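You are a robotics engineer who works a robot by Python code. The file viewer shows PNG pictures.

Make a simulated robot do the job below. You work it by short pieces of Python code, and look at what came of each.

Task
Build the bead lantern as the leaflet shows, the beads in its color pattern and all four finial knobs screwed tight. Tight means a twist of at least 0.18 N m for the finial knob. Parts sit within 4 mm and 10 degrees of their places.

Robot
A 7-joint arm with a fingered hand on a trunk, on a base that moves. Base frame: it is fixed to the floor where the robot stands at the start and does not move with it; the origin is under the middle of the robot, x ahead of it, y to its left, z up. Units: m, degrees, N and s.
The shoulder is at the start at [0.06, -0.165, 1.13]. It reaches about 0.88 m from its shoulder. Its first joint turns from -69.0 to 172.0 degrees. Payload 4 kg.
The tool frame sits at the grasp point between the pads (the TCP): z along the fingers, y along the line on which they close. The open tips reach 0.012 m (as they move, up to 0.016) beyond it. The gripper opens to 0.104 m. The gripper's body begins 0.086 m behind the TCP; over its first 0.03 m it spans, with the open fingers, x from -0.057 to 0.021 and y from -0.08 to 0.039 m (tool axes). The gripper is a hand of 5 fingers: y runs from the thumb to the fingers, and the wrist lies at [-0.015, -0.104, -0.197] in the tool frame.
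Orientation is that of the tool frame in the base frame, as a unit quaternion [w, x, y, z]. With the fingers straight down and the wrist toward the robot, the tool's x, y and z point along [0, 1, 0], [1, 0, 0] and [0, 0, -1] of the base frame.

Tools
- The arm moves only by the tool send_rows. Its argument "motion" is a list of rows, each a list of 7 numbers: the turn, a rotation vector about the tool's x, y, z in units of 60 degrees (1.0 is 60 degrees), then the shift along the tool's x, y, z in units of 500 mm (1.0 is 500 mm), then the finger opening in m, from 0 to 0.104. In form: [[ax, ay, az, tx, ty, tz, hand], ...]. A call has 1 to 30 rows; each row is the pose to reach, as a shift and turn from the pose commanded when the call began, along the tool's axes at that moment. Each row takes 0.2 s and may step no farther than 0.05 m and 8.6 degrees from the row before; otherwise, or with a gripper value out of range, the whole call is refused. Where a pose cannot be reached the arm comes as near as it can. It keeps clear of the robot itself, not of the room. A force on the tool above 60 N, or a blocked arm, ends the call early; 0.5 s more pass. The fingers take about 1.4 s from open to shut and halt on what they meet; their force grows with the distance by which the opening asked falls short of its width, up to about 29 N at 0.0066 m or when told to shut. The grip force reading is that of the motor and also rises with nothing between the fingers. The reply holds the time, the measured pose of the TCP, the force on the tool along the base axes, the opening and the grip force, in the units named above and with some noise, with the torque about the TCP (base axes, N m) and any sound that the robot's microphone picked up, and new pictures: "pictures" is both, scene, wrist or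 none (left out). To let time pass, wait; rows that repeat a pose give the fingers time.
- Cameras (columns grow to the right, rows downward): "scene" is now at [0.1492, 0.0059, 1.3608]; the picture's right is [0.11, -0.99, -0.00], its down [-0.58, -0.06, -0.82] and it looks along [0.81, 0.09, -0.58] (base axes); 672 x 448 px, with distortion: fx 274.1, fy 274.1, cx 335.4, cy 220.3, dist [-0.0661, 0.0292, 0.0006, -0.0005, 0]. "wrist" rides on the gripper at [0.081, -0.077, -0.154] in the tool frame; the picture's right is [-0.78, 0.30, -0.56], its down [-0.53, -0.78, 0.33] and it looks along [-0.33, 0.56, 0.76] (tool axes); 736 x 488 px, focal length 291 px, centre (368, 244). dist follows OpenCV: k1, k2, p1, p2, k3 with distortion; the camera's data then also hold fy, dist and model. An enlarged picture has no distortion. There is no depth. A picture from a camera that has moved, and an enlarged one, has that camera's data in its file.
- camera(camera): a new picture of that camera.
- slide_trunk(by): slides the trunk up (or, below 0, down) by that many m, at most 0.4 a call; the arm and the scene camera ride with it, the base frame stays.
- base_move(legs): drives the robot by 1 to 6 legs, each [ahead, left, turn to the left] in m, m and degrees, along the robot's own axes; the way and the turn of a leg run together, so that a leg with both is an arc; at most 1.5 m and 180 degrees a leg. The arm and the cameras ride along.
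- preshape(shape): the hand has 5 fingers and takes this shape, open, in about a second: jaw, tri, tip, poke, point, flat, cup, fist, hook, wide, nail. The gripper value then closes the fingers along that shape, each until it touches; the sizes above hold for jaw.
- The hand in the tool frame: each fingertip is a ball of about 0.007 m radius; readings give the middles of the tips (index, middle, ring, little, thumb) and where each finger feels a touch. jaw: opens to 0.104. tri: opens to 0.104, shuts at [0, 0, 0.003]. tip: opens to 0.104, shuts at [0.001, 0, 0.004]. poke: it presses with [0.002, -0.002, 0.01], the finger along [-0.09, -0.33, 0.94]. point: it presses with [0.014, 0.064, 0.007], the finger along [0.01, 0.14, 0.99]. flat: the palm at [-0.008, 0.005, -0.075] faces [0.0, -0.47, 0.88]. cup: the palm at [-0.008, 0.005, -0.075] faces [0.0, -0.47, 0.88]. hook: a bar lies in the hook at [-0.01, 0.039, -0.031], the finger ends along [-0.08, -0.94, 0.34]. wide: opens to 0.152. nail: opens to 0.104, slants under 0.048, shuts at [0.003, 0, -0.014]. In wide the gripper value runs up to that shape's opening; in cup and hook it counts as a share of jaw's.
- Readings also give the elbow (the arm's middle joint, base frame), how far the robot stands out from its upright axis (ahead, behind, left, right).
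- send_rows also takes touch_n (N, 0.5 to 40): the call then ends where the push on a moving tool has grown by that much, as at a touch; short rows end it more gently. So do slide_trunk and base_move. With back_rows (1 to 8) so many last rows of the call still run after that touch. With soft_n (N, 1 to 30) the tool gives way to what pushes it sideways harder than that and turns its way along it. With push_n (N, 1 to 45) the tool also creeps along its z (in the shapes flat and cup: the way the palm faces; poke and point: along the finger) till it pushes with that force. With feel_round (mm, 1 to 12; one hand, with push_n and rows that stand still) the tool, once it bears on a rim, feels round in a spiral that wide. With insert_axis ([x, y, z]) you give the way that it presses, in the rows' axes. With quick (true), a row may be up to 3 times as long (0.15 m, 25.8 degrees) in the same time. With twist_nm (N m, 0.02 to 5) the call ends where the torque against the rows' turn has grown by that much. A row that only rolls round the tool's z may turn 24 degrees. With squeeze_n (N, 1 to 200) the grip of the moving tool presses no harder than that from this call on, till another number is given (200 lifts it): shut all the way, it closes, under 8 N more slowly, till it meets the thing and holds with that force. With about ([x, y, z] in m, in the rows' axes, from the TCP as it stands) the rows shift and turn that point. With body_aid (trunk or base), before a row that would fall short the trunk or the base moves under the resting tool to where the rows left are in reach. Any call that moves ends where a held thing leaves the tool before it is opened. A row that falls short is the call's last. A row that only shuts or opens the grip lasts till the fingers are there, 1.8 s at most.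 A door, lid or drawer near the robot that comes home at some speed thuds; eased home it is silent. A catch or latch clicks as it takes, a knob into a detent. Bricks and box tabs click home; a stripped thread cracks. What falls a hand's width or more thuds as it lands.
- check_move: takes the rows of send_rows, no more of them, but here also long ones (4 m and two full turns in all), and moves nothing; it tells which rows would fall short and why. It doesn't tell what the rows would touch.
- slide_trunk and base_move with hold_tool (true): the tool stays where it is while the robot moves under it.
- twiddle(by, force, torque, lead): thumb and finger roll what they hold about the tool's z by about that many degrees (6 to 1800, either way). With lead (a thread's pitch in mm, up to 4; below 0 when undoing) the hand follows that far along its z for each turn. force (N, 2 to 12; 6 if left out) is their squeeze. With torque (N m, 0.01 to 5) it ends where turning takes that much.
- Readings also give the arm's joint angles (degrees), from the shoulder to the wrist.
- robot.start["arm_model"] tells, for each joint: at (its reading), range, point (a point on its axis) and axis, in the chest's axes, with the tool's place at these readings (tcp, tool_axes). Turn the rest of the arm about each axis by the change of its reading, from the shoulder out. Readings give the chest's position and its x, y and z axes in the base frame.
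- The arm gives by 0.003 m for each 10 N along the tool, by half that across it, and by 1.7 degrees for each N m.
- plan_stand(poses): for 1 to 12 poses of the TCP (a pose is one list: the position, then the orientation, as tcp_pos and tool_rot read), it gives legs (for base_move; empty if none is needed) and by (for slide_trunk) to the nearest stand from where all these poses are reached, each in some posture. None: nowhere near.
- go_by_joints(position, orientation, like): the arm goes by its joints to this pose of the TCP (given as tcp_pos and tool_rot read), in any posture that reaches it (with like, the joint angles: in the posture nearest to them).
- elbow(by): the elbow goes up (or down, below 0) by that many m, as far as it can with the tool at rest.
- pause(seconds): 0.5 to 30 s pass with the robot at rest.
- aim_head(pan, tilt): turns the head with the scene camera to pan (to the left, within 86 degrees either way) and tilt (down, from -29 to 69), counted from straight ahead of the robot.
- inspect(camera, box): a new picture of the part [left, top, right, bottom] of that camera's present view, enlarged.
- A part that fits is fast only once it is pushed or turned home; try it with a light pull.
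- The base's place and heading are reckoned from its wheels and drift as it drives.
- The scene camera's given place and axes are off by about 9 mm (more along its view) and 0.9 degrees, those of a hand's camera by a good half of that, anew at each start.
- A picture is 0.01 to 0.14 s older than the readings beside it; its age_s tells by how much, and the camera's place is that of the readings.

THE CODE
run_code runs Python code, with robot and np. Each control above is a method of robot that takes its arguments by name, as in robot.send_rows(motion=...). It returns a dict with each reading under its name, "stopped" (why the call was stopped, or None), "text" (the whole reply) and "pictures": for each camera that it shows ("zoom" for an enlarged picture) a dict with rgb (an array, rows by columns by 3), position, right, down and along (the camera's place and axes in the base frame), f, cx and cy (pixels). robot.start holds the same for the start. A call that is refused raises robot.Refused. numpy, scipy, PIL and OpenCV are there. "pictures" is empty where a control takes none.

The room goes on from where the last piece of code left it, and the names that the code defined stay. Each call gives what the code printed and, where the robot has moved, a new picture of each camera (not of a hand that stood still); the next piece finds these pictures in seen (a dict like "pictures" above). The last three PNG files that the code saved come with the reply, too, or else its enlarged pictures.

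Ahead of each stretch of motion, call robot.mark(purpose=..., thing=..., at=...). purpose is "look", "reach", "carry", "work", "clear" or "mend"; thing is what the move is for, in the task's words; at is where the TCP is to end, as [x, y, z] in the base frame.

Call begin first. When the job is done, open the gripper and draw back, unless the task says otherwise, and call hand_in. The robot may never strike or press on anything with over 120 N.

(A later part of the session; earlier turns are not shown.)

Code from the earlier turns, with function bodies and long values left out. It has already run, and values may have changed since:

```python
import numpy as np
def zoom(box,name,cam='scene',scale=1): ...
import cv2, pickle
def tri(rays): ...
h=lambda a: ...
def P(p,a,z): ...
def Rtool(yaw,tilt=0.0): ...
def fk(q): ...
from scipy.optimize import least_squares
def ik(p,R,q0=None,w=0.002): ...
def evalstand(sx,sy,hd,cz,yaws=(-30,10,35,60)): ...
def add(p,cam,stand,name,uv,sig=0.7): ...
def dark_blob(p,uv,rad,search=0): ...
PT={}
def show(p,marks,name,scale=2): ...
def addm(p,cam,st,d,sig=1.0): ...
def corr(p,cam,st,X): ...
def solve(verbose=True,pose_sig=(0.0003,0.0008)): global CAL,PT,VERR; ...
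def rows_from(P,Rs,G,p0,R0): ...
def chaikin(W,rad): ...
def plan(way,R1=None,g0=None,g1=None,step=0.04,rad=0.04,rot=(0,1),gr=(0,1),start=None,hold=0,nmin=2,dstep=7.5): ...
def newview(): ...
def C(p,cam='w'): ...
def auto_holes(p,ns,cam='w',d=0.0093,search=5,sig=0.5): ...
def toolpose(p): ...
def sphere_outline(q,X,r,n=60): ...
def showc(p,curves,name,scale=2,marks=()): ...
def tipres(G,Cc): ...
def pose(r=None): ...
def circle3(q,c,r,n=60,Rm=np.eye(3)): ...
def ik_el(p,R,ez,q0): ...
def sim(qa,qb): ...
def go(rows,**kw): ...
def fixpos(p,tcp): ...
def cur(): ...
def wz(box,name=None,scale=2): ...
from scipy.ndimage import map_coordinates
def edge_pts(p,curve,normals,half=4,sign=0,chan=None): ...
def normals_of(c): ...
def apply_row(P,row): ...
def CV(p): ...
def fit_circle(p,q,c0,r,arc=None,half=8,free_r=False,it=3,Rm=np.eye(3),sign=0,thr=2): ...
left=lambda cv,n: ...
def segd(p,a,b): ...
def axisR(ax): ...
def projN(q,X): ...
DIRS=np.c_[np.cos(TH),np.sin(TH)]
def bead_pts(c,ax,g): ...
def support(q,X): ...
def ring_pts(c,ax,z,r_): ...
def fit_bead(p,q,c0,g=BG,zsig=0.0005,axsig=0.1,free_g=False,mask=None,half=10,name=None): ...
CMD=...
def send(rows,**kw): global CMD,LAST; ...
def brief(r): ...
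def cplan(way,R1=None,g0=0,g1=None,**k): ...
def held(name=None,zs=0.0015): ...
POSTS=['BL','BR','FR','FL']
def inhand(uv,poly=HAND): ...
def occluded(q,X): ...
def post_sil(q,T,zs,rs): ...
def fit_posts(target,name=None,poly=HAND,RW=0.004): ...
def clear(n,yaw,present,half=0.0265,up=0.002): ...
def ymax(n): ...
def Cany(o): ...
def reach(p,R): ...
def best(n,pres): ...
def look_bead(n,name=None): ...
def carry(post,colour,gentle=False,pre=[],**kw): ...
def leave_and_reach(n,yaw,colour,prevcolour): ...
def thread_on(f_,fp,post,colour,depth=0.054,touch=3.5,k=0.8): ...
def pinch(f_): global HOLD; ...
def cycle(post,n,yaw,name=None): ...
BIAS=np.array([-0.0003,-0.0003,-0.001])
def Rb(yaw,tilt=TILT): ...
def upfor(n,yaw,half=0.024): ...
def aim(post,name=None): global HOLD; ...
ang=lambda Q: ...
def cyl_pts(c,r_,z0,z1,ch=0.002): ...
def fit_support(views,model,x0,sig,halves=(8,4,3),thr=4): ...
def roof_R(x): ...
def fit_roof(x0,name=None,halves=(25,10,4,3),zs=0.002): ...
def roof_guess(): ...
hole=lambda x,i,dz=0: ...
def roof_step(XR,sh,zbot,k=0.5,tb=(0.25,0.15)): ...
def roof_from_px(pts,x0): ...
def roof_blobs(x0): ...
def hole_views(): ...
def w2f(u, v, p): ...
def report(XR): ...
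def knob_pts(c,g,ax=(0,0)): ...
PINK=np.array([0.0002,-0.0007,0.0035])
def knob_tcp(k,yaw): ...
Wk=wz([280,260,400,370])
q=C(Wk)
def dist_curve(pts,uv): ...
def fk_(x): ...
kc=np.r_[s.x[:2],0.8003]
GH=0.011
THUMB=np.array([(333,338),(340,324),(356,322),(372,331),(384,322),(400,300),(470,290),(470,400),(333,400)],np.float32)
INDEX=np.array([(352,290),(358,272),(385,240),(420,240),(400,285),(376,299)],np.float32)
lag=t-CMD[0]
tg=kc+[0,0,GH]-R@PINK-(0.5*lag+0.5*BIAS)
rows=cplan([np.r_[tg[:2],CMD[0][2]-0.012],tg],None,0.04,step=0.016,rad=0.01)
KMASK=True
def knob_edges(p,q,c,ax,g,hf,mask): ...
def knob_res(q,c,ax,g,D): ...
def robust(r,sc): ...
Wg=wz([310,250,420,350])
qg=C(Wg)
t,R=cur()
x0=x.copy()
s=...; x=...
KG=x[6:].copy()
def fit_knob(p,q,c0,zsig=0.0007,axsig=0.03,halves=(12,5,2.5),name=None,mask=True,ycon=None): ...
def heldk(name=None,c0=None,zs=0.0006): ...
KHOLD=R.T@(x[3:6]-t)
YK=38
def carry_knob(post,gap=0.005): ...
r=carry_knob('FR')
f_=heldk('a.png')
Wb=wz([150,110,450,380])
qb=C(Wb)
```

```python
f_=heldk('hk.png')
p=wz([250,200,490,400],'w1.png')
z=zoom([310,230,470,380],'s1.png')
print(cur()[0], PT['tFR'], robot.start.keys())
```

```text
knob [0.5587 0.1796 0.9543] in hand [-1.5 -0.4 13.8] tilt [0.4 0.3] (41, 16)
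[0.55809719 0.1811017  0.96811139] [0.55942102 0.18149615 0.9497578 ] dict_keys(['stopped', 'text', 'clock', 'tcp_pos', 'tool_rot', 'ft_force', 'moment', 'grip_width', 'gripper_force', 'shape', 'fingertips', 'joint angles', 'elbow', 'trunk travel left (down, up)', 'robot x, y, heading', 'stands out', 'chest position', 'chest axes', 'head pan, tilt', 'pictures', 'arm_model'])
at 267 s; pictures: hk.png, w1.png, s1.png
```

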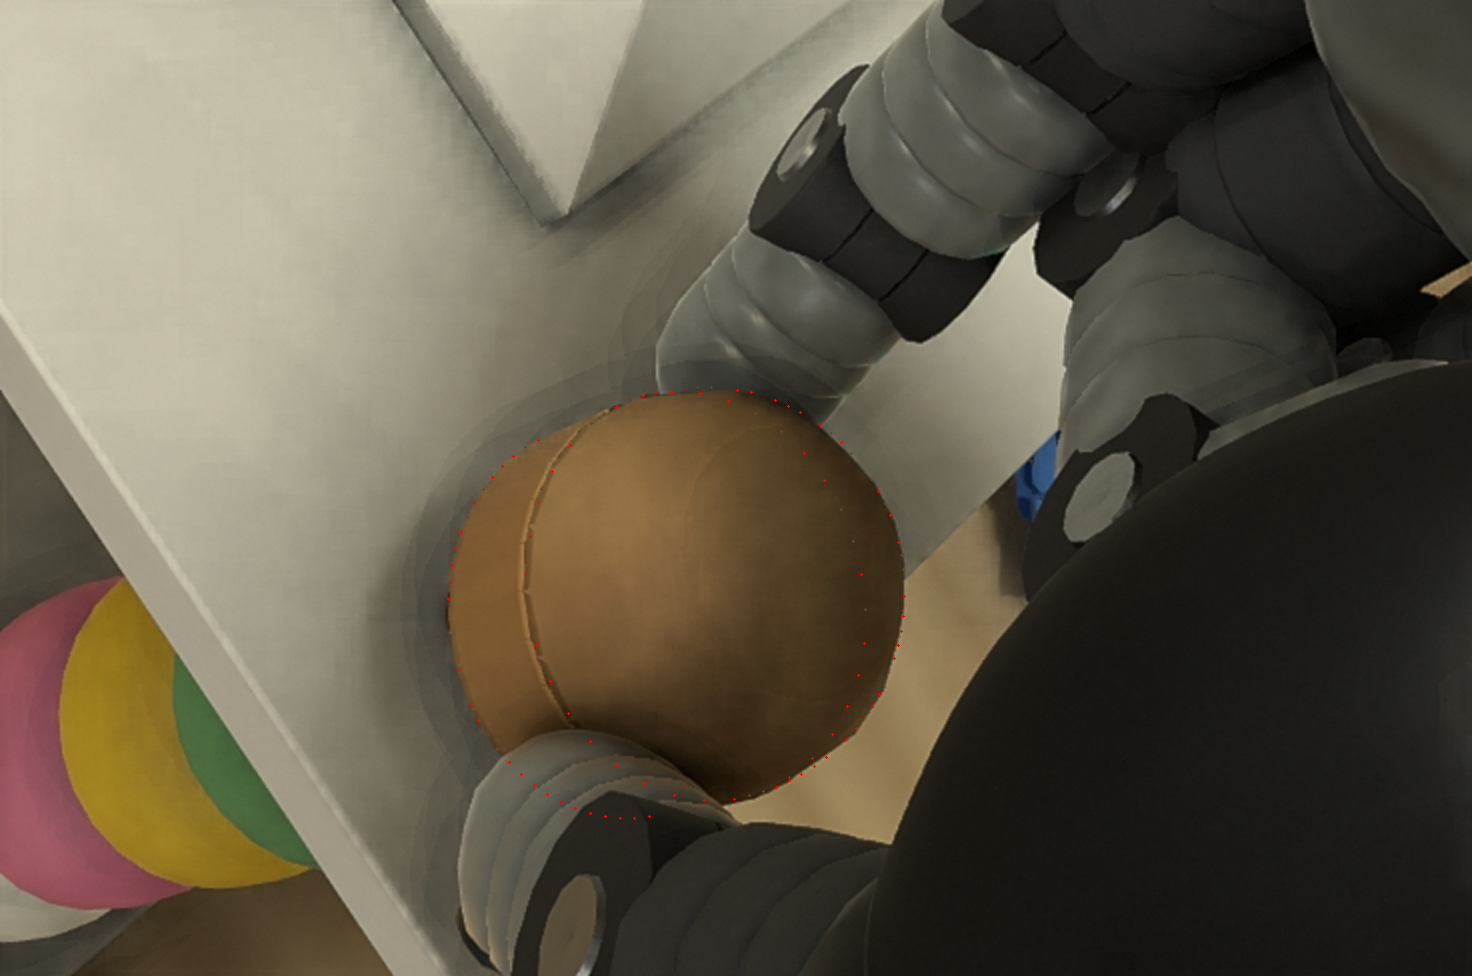

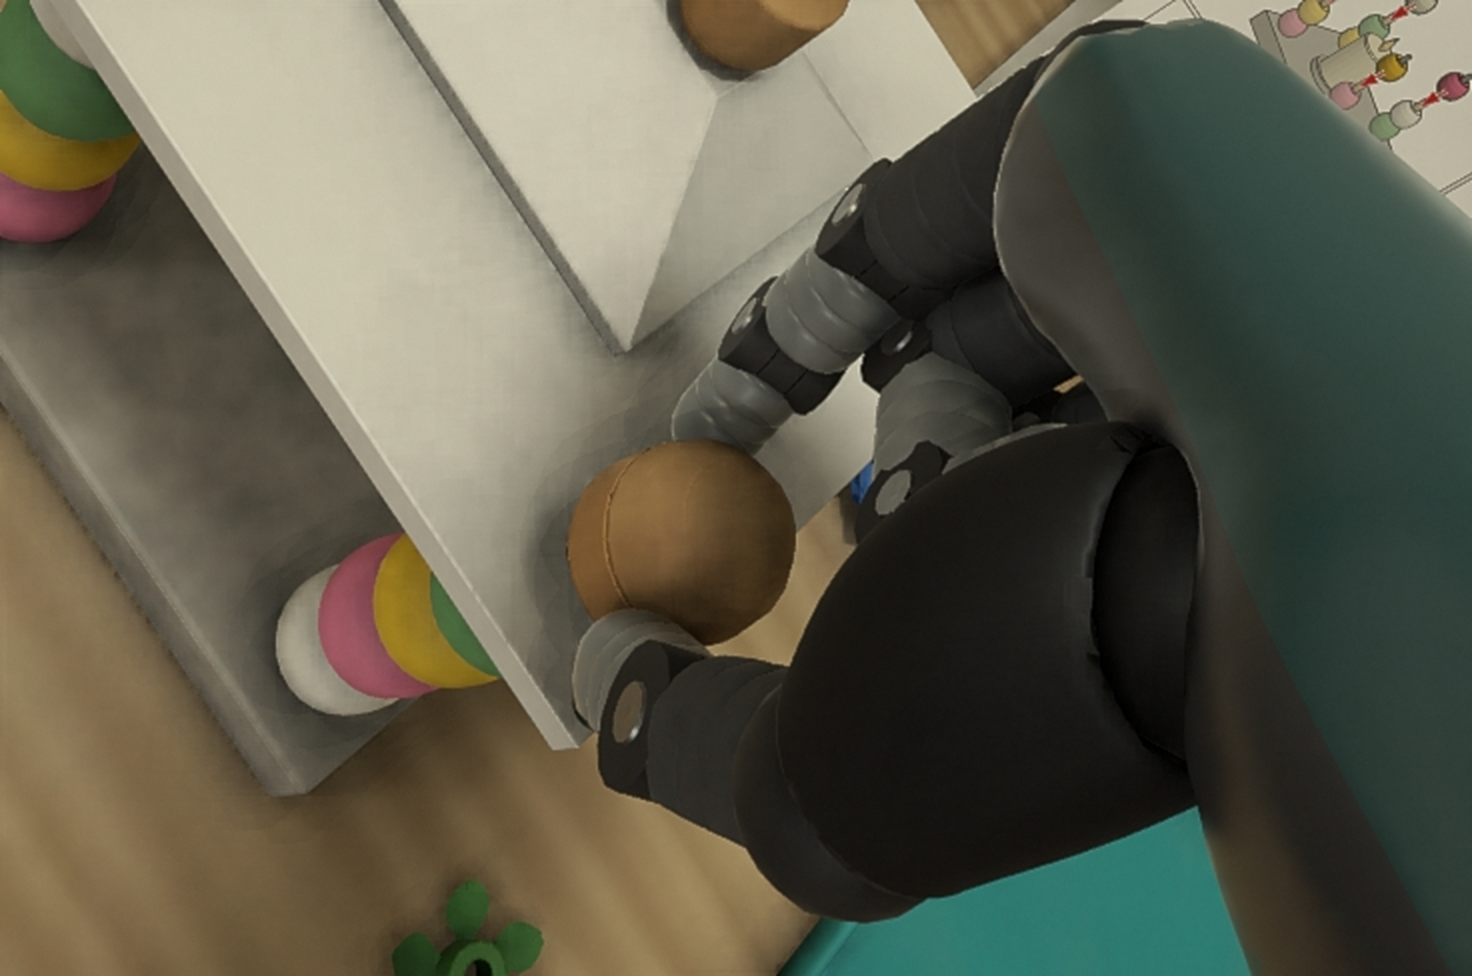

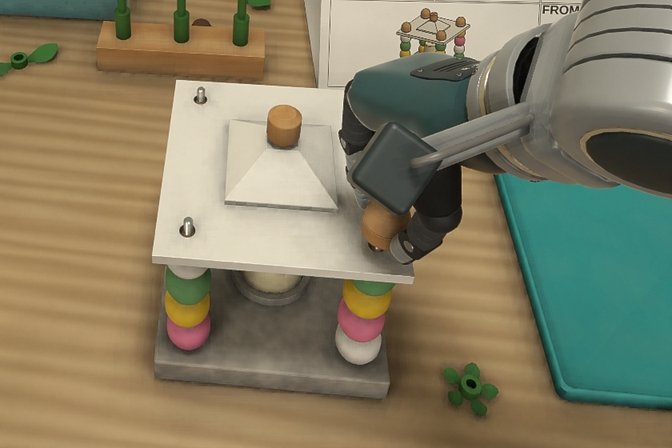

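```python
z=zoom([380,290,425,320],'s1.png')
q=C(z)
pts=np.array([PT['tFR'],PT['tFR']-[0,0,0.0115], f_['c']])
print(projN(q,pts))
showc(z,[support(q,knob_pts(f_['c'],KG,f_['ax']))[0],projN(q,pts)],'s2.png')
z2=zoom([330,290,375,320],'s3.png'); q2=C(z2)
pts=np.array([PT['tFL'],PT['tFL']-[0,0,0.0115]])
showc(z2,[projN(q2,pts)],'s3.png')
```

```text
[[357.61542498 344.37127655]
 [343.959179   402.39619408]
 [378.28741847 329.44936814]]
at 267 s; pictures: s1.png, s2.png, s3.png
```

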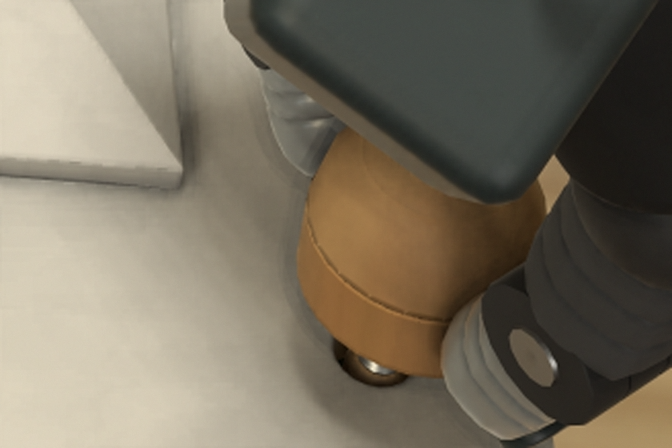

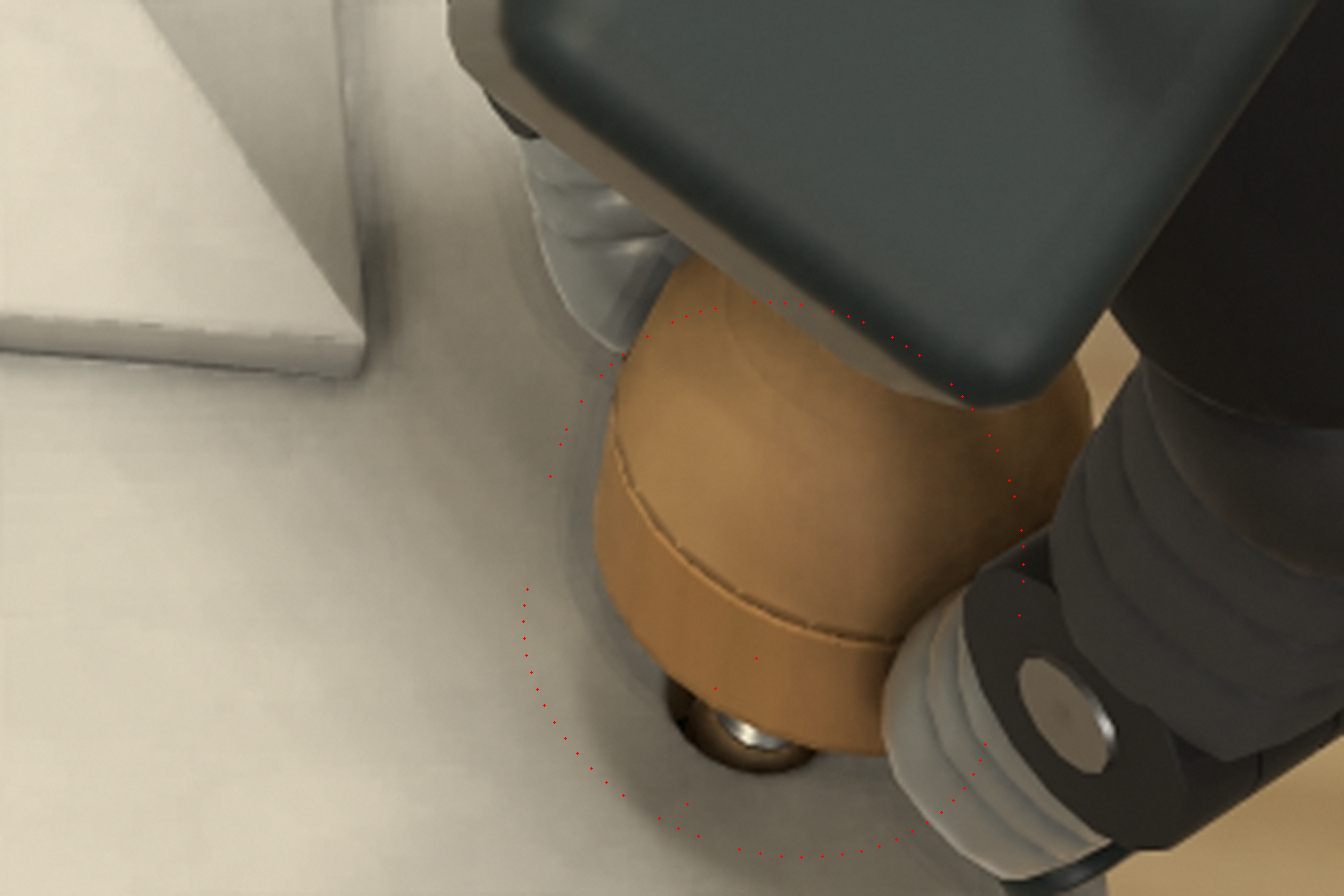

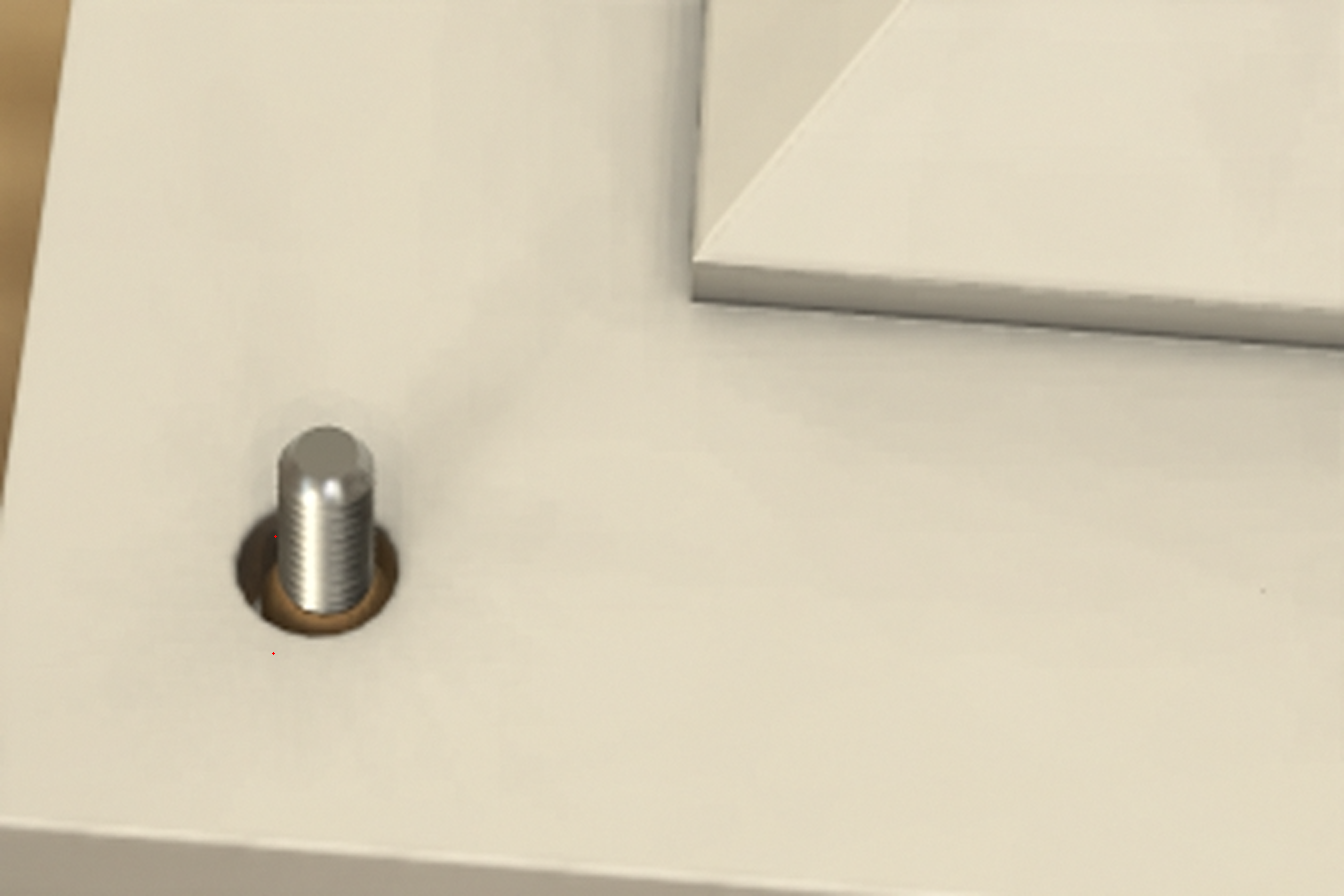

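```python
p0,R0=CMD
sh=np.array([0.0001,0.0009,0])
P=[p0+sh+[0,0,-0.002],p0+sh+[0,0,-0.004],p0+sh+[0,0,-0.0055],p0+sh+[0,0,-0.007],p0+sh+[0,0,-0.0085],p0+sh+[0,0,-0.010],p0+sh+[0,0,-0.0115]]
robot.mark(purpose='carry',thing='finial knob',at=[float(v) for v in P[-1]])
r=go(rows_from(P,[R0]*len(P),[0]*len(P),p0,R0),touch_n=2.5)
print(r['text'])
f_=heldk('hk.png')
z=zoom([380,290,425,320],'s1.png')
```

```text
t 269.0 pos [0.5593 0.1839 0.9575] yaw 38.0 F [0.3, -2.1, 0.6] M [0.01, -0.02, 0.02] w 0.0245 gf 3.6 stop None
   > touch: [[-0.0005, 0.0133, 0.0044], -, -, -, [-0.0006, -0.0152, 0.0017]]
   meas-cmd [-0.2  0.  -0.4] [ 0.16 -0.07 -0.01]
   q [79.4, 55.7, -70.9, 129.7, 65.8, -75.2, 45.5] elbow [0.4258, -0.1971, 1.0894]
clock: 269.0
tcp_pos: [0.5596, 0.1843, 0.9573]
tool_rot: [-0.001, 0.438, 0.899, 0.0]
ft_force: [0.3, -2.1, 0.6]
moment: [0.01, -0.02, 0.02]
grip_width: 0.0245
gripper_force: 3.6
shape: tip
fingertips: [[-0.0001, 0.0178, 0.0036], [-0.0072, -0.0038, -0.0565], [-0.0246, -0.0054, -0.0643], [-0.037, -0.0054, -0.0689], [-0.0006, -0.021, 0.0036]]
touch: [[-0.0005, 0.0133, 0.0044], -, -, -, [-0.0006, -0.0152, 0.0017]]
joint angles: [79.4, 55.7, -70.9, 129.7, 65.8, -75.2, 45.5]
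elbow: [0.4258, -0.1971, 1.0894]
joints allow a turn about the tool's z of: [150.0, -210.0]
trunk travel left (down, up): [-0.619, 0.291]
robot x, y, heading: [0.0885, 0.1828, 9.6]
stands out: [0.514, 0.24, 0.24, 0.509]
chest position: [0.0924, 0.1834, 1.1219]
chest axes: [[0.9859, 0.1674, -0.0021], [-0.1674, 0.9859, 0.003], [0.0026, -0.0026, 1.0]]
head pan, tilt: [6.5, 35.4]
   knob [0.5599 0.1816 0.9438] in hand [-2.2 -0.9 13.7] tilt [-0.9 -0.3] (39, 16)
at 269 s; pictures: scene, wrist, hk.png, s1.png
```

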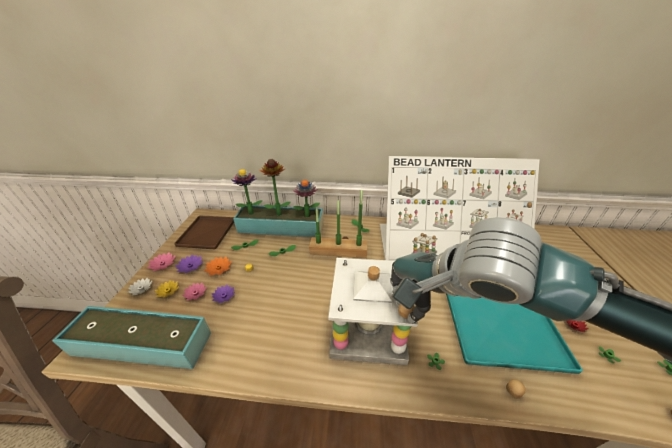

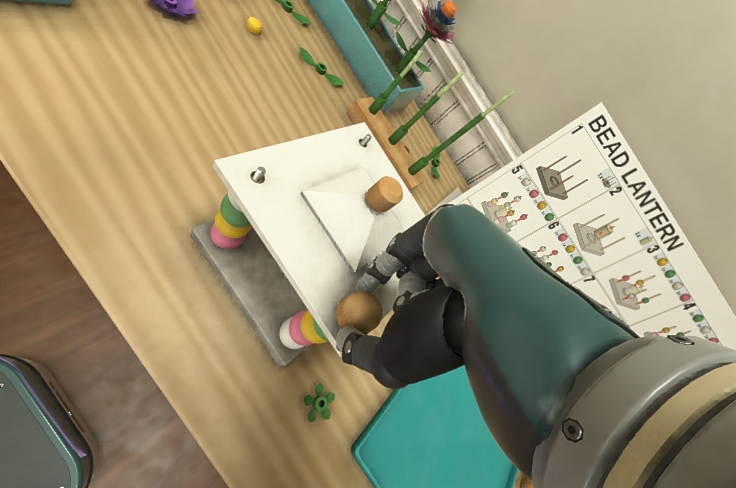

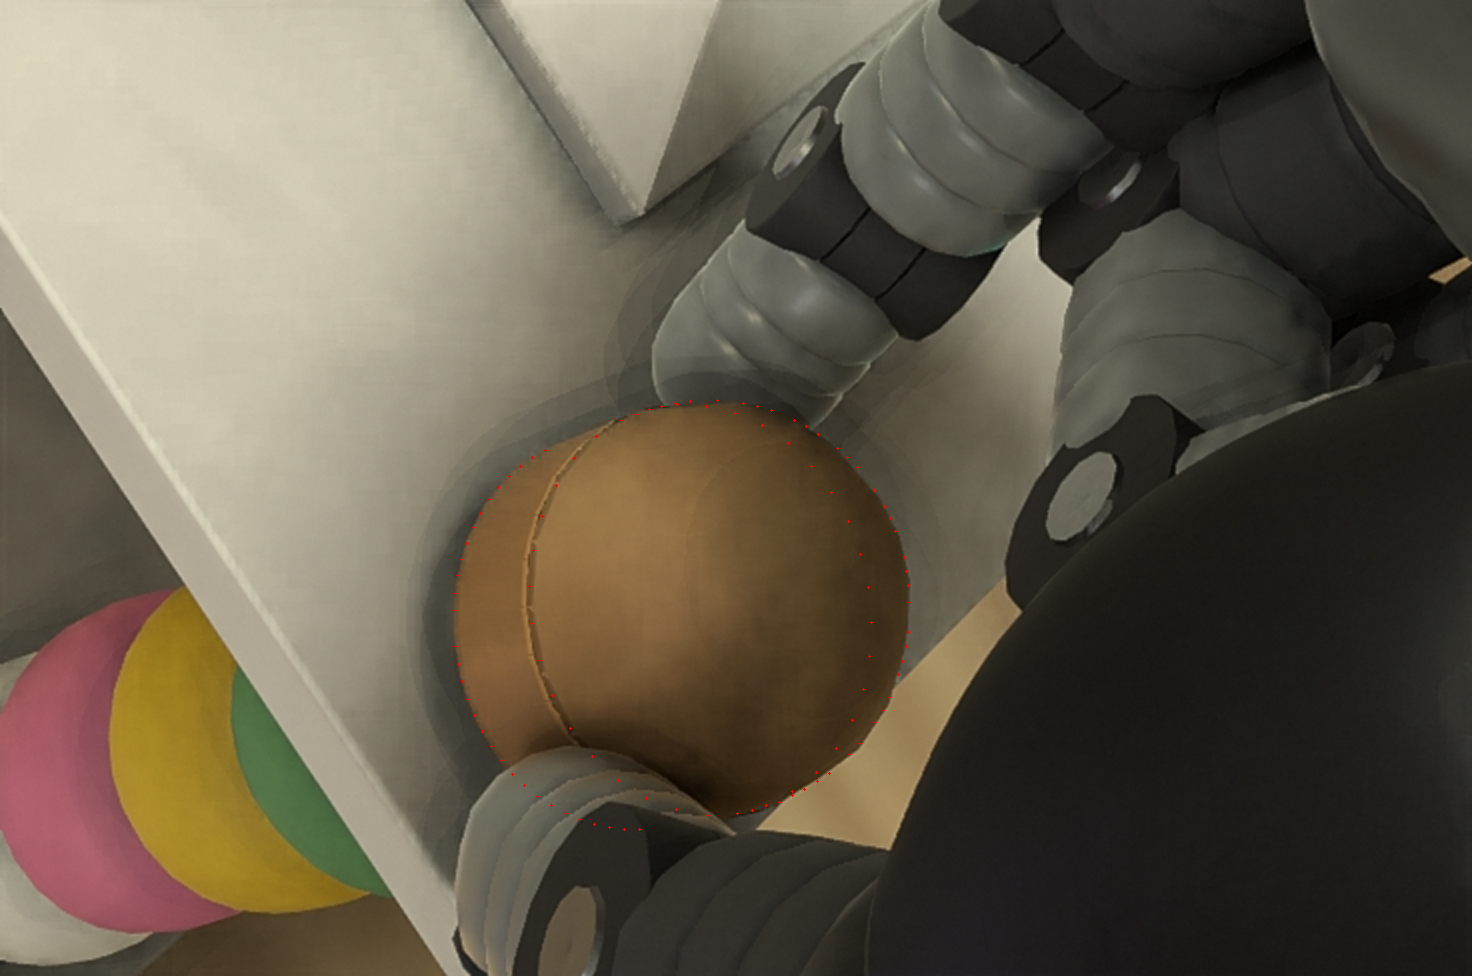

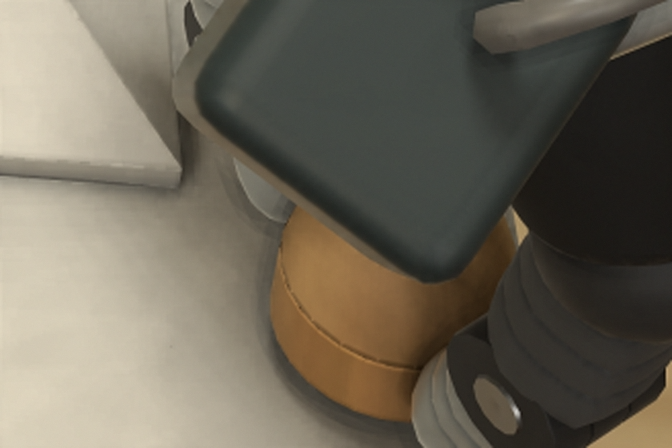

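```python
p0,R0=CMD
sh=np.array([0.0003,-0.0013,0])
P=[p0+sh*0.6+[0,0,-0.001]]+[p0+sh+[0,0,-0.001*i] for i in (2,3,4)]
r=go(rows_from(P,[R0]*len(P),[0]*len(P),p0,R0),touch_n=3)
print(r['text'][:600])
f_=heldk('hk.png')
```

```text
t 270.2 pos [0.5604 0.1832 0.9569] yaw 38.1 F [-0.2, 0.1, 0.1] M [-0.01, -0.03, -0.01] w 0.0239 gf 6.3 stop stopped in row 4: the force on the tool changed by as much as was asked; the commanded pose now lies on the row's line, as far along as the tool got
   > touch: [[-0.0002, 0.0127, 0.0045], -, -, -, [0.0006, -0.0147, 0.0025]]
   meas-cmd [0.8 0.1 0. ] [0.19 0.06 0.09]
   q [79.2, 56.0, -70.8, 129.7, 65.8, -74.9, 45.3] elbow [0.4242, -0.1979, 1.088]
clock: 270.2
tcp_pos: [0.561, 0.1835, 0.9568]
tool_rot: [0.0, 0.437, 0.899, 0.002]
ft_force: [-0.2, 0.1, 0.1]
moment: [-0.01, -0.03, -0.01]
grip_width: 0.0239
gripper_force: 6.3
shape: tip
fingertips: [[-0.0001, 0.0178, 0.0036], [-0.0078, -0.0031, -0.058], [-0.0246, -0.0039, -0.0651], [-0.0376, -0.0066, -0.0704], [0.0016, -0.0202, 0.0032]]
touch: [[-0.0002, 0.0127, 0.0045], -, -, -, [0.0006, -0.0147, 0.0025]]
joint angles: [79.2, 56.0, -70.8, 129.7, 65.8, -74.9, 45.3]
elbow: [0.4242, -0.1979, 1.088]
joints allow a turn about the tool's z of: [150.0, -210.0]
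trunk travel left (down, up): [-0.61
   knob [0.5613 0.1814 0.9438] in hand [-2.  -0.4 13. ] tilt [-0.7 -0.2] (41, 16)
at 270 s; pictures: scene, wrist, hk.png
```

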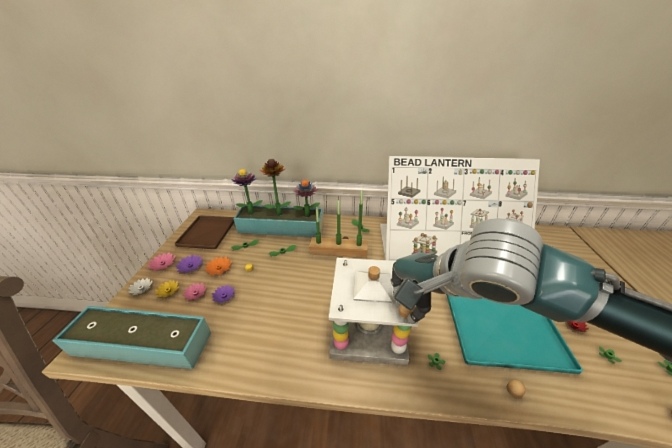

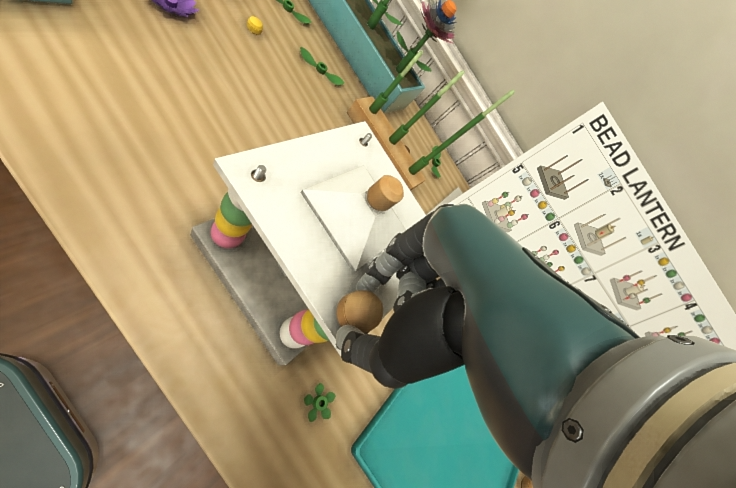

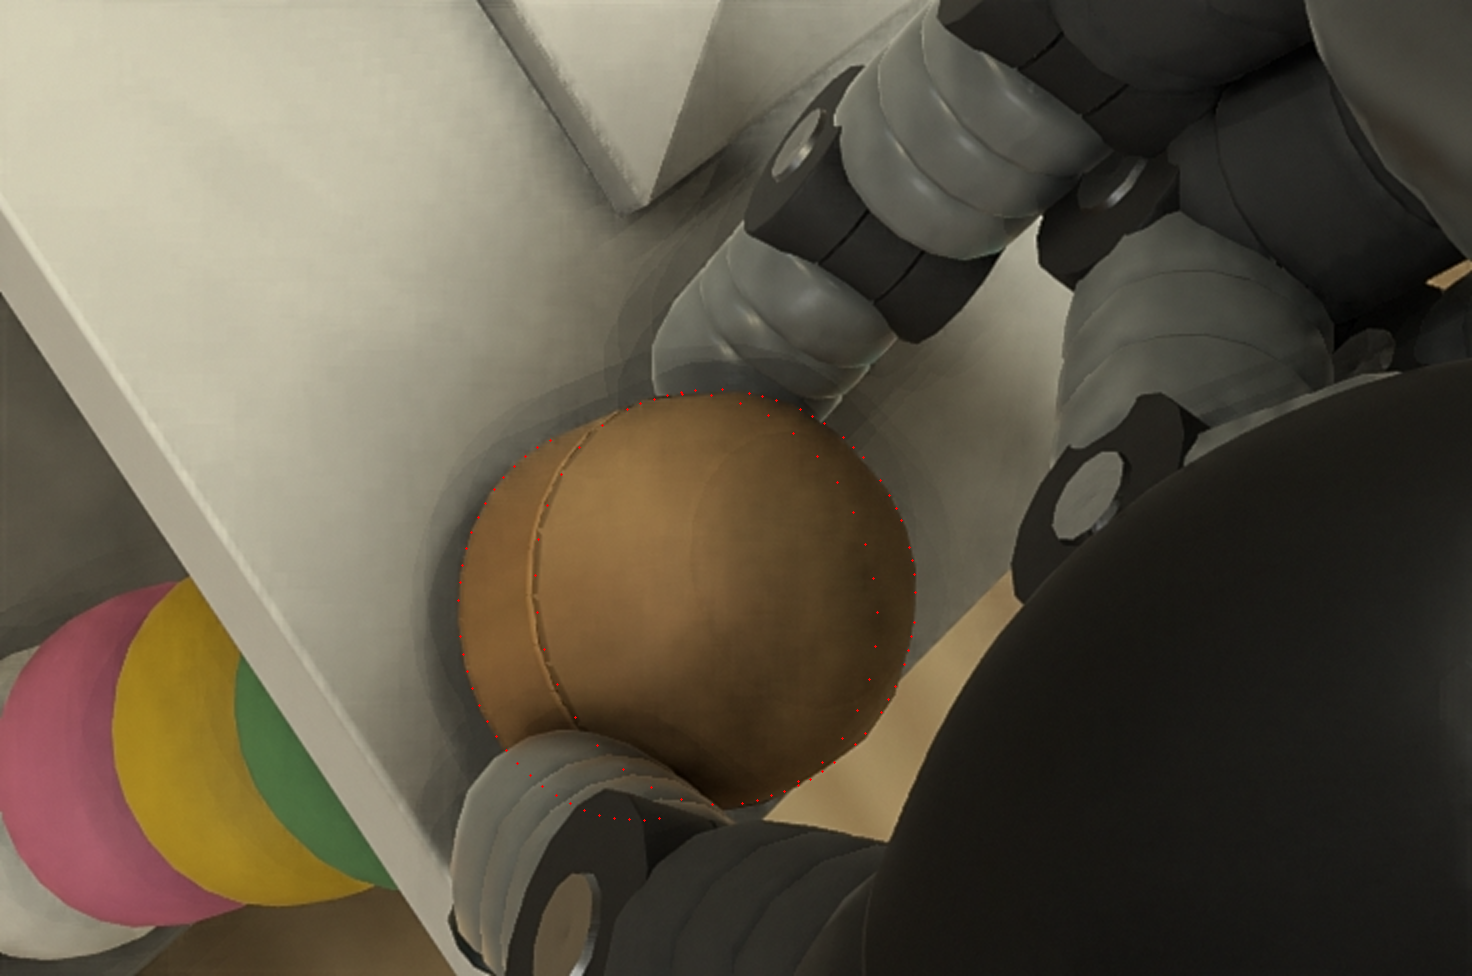

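```python
robot.mark(purpose='work',thing='finial knob',at=[0.5600,0.1830,0.9515])
r=robot.twiddle(by=1080,lead=1.0,torque=0.23,force=6); LAST=r
print(r['text'])
f_=heldk('hk.png',zs=0.002)
z=zoom([380,290,425,320],'s1.png')
```

```text
clock: 362.8
tcp_pos: [0.5504, 0.1842, 0.9551]
tool_rot: [0.002, 0.277, 0.961, 0.005]
ft_force: [-0.2, 0.4, 0.2]
moment: [0.01, 0.01, -0.01]
grip_width: 0.0454
gripper_force: 0.0
shape: tip
fingertips: [[0.0003, 0.0289, 0.0034], [-0.0079, -0.0043, -0.0474], [-0.0253, -0.0068, -0.0565], [-0.0368, -0.0077, -0.0623], [0.0003, -0.0303, 0.0041]]
joint angles: [74.7, 58.1, -66.2, 126.7, 77.5, -67.8, 19.6]
elbow: [0.4143, -0.2089, 1.077]
trunk travel left (down, up): [-0.617, 0.293]
robot x, y, heading: [0.0885, 0.1828, 9.6]
stands out: [0.514, 0.24, 0.24, 0.518]
chest position: [0.0924, 0.1836, 1.1219]
chest axes: [[0.9859, 0.1676, -0.0021], [-0.1676, 0.9859, 0.0028], [0.0026, -0.0024, 1.0]]
head pan, tilt: [6.5, 35.4]
fingers rolled: 1078.0
strokes: 29
stopped: it turns too hard, or the strokes slip, at about 0.02 N m
   knob [0.5509 0.183  0.9404] in hand [-1.4 -0.5 14.8] tilt [-0.2  0. ] (10, 0)
at 363 s; pictures: scene, wrist, hk.png, s1.png
```

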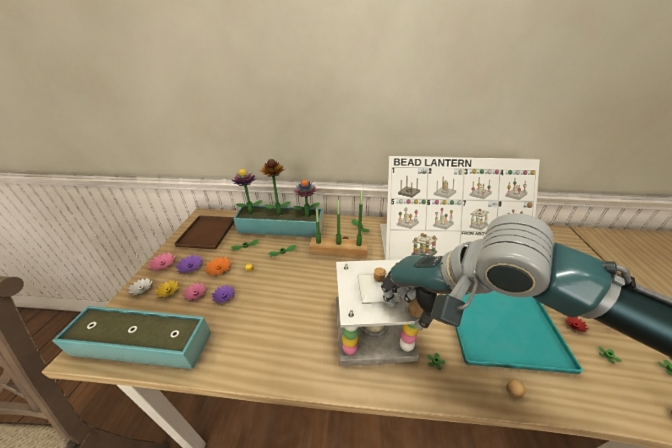

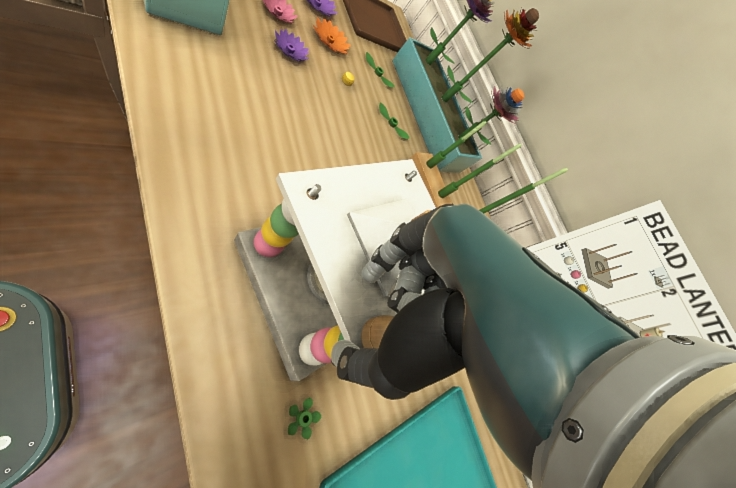

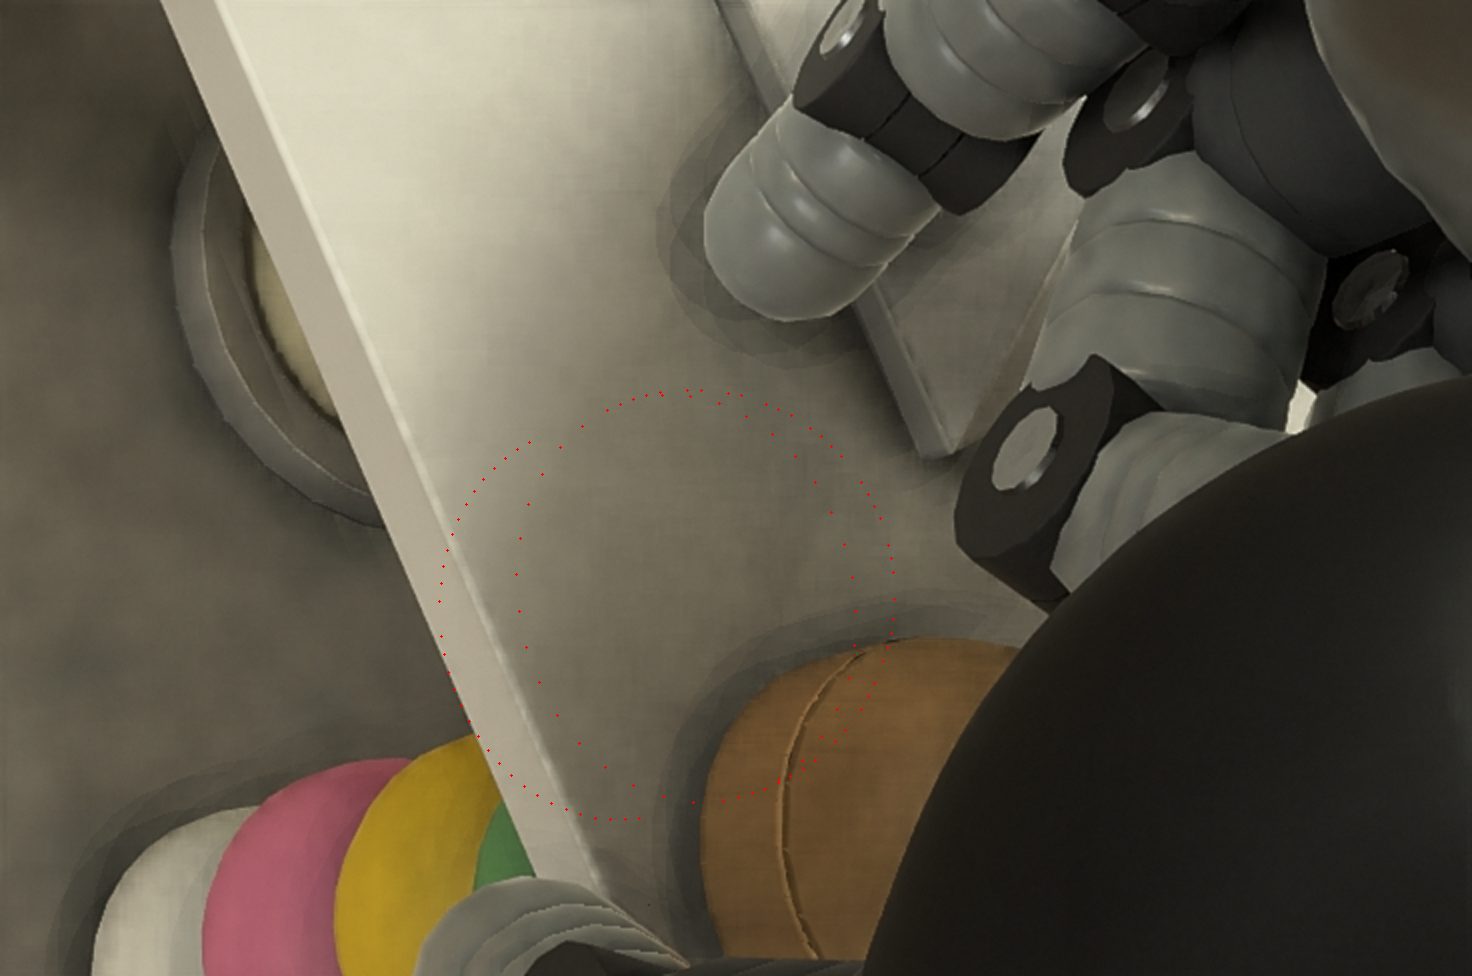

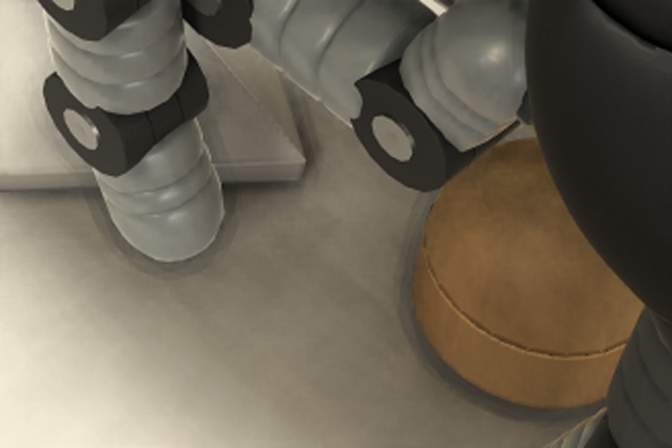

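```python
z=zoom([310,230,470,380],'s1.png')
p=wz([220,140,460,420],'w1.png')
print(cur())
print(PT)
```

```text
(array([0.54993957, 0.18410973, 0.95514777]), array([[-0.8484948 ,  0.52917259,  0.00573975],
       [ 0.52920239,  0.84846706,  0.00696319],
       [-0.00118526,  0.00894572, -0.99995928]]))
{'Y1': array([0.76852406, 0.0431775 , 0.830267  ]), 'P1': array([ 0.7812133 , -0.01129059,  0.83028233]), 'P2': array([ 0.79830111, -0.05830121,  0.83026994]), 'W1': array([ 0.80872021, -0.11816072,  0.83027404]), 'W2': array([0.71747797, 0.03382721, 0.83027364]), 'G1': array([ 0.72190064, -0.02624723,  0.83027394]), 'W3': array([ 0.73616758, -0.06833542,  0.83028705]), 'G2': array([ 0.75554399, -0.10623092,  0.83028317]), 'Y2': array([0.66641737, 0.0244658 , 0.8302623 ]), 'Y3': array([ 0.67576261, -0.02659419,  0.83027922]), 'G3': array([ 0.68358231, -0.08062027,  0.83028472]), 'P3': array([ 0.69452083, -0.12879013,  0.83027428]), 'G4': array([0.60635845, 0.02355801, 0.83028705]), 'Y4': array([ 0.61910767, -0.04452022,  0.83029778]), 'P4': array([ 0.64338673, -0.08377942,  0.83031105]), 'W4': array([ 0.63667476, -0.14631011,  0.83029165]), 'cand': array([0.51546067, 0.38472209, 0.86491189]), 'fBL': array([0.65251548, 0.31636892, 0.8233973 ]), 'fBR': array([0.67342596, 0.20237158, 0.82346397]), 'fFL': array([0.53853787, 0.29550205, 0.82344255]), 'fFR': array([0.55941251, 0.18147726, 0.82340944]), 'flame': array([0.51570443, 0.38455171, 0.89070896]), 'flb': array([0.73766775, 0.13853507, 0.80837227]), 'flg': array([0.5650674 , 0.10154418, 0.80819052]), 'flw': array([0.76232069, 0.26486831, 0.80855995]), 'hBL': array([0.6818885 , 0.52979145, 0.80683489]), 'hBR': array([0.72353913, 0.42159063, 0.80685399]), 'hFL': array([0.57369507, 0.48809681, 0.80679946]), 'hFR': array([0.6153479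 , 0.37990914, 0.80681835]), 'tBL': array([0.65251741, 0.31630806, 0.94990288]), 'tBR': array([0.67339498, 0.20234957, 0.94973315]), 'tFL': array([0.53861534, 0.29543187, 0.94984156]), 'tFR': array([0.55942102, 0.18149615, 0.9497578 ])}
at 363 s; pictures: s1.png, w1.png
```

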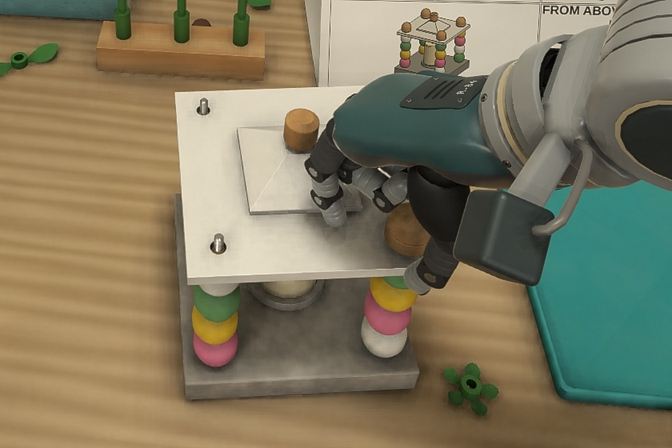

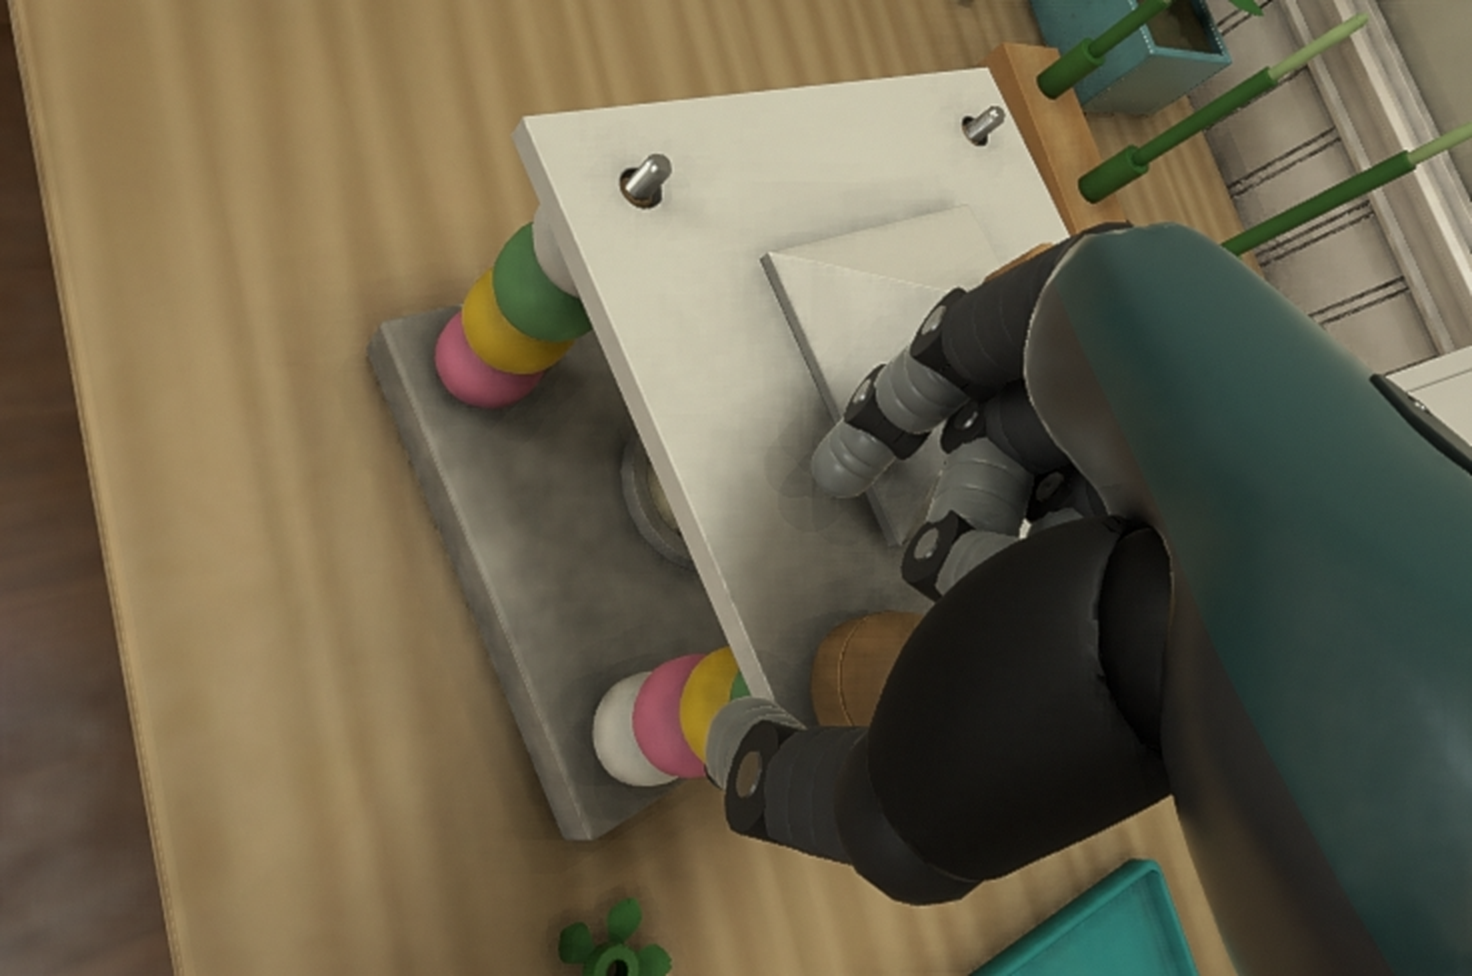

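```python
newview()
pFL=wz([295,165,357,207],'a.png',scale=1.5)
pBL=wz([382,155,444,197],'b.png',scale=1.5)
pK=wz([330,290,420,350],'c.png',scale=1.5)
print(pFL['rgb'].shape,pFL['f'],pFL['cx'],pFL['cy'])
```

```text
(488, 736, 3) 3380.2 856.0 917.9
at 363 s; pictures: a.png, b.png, c.png
```

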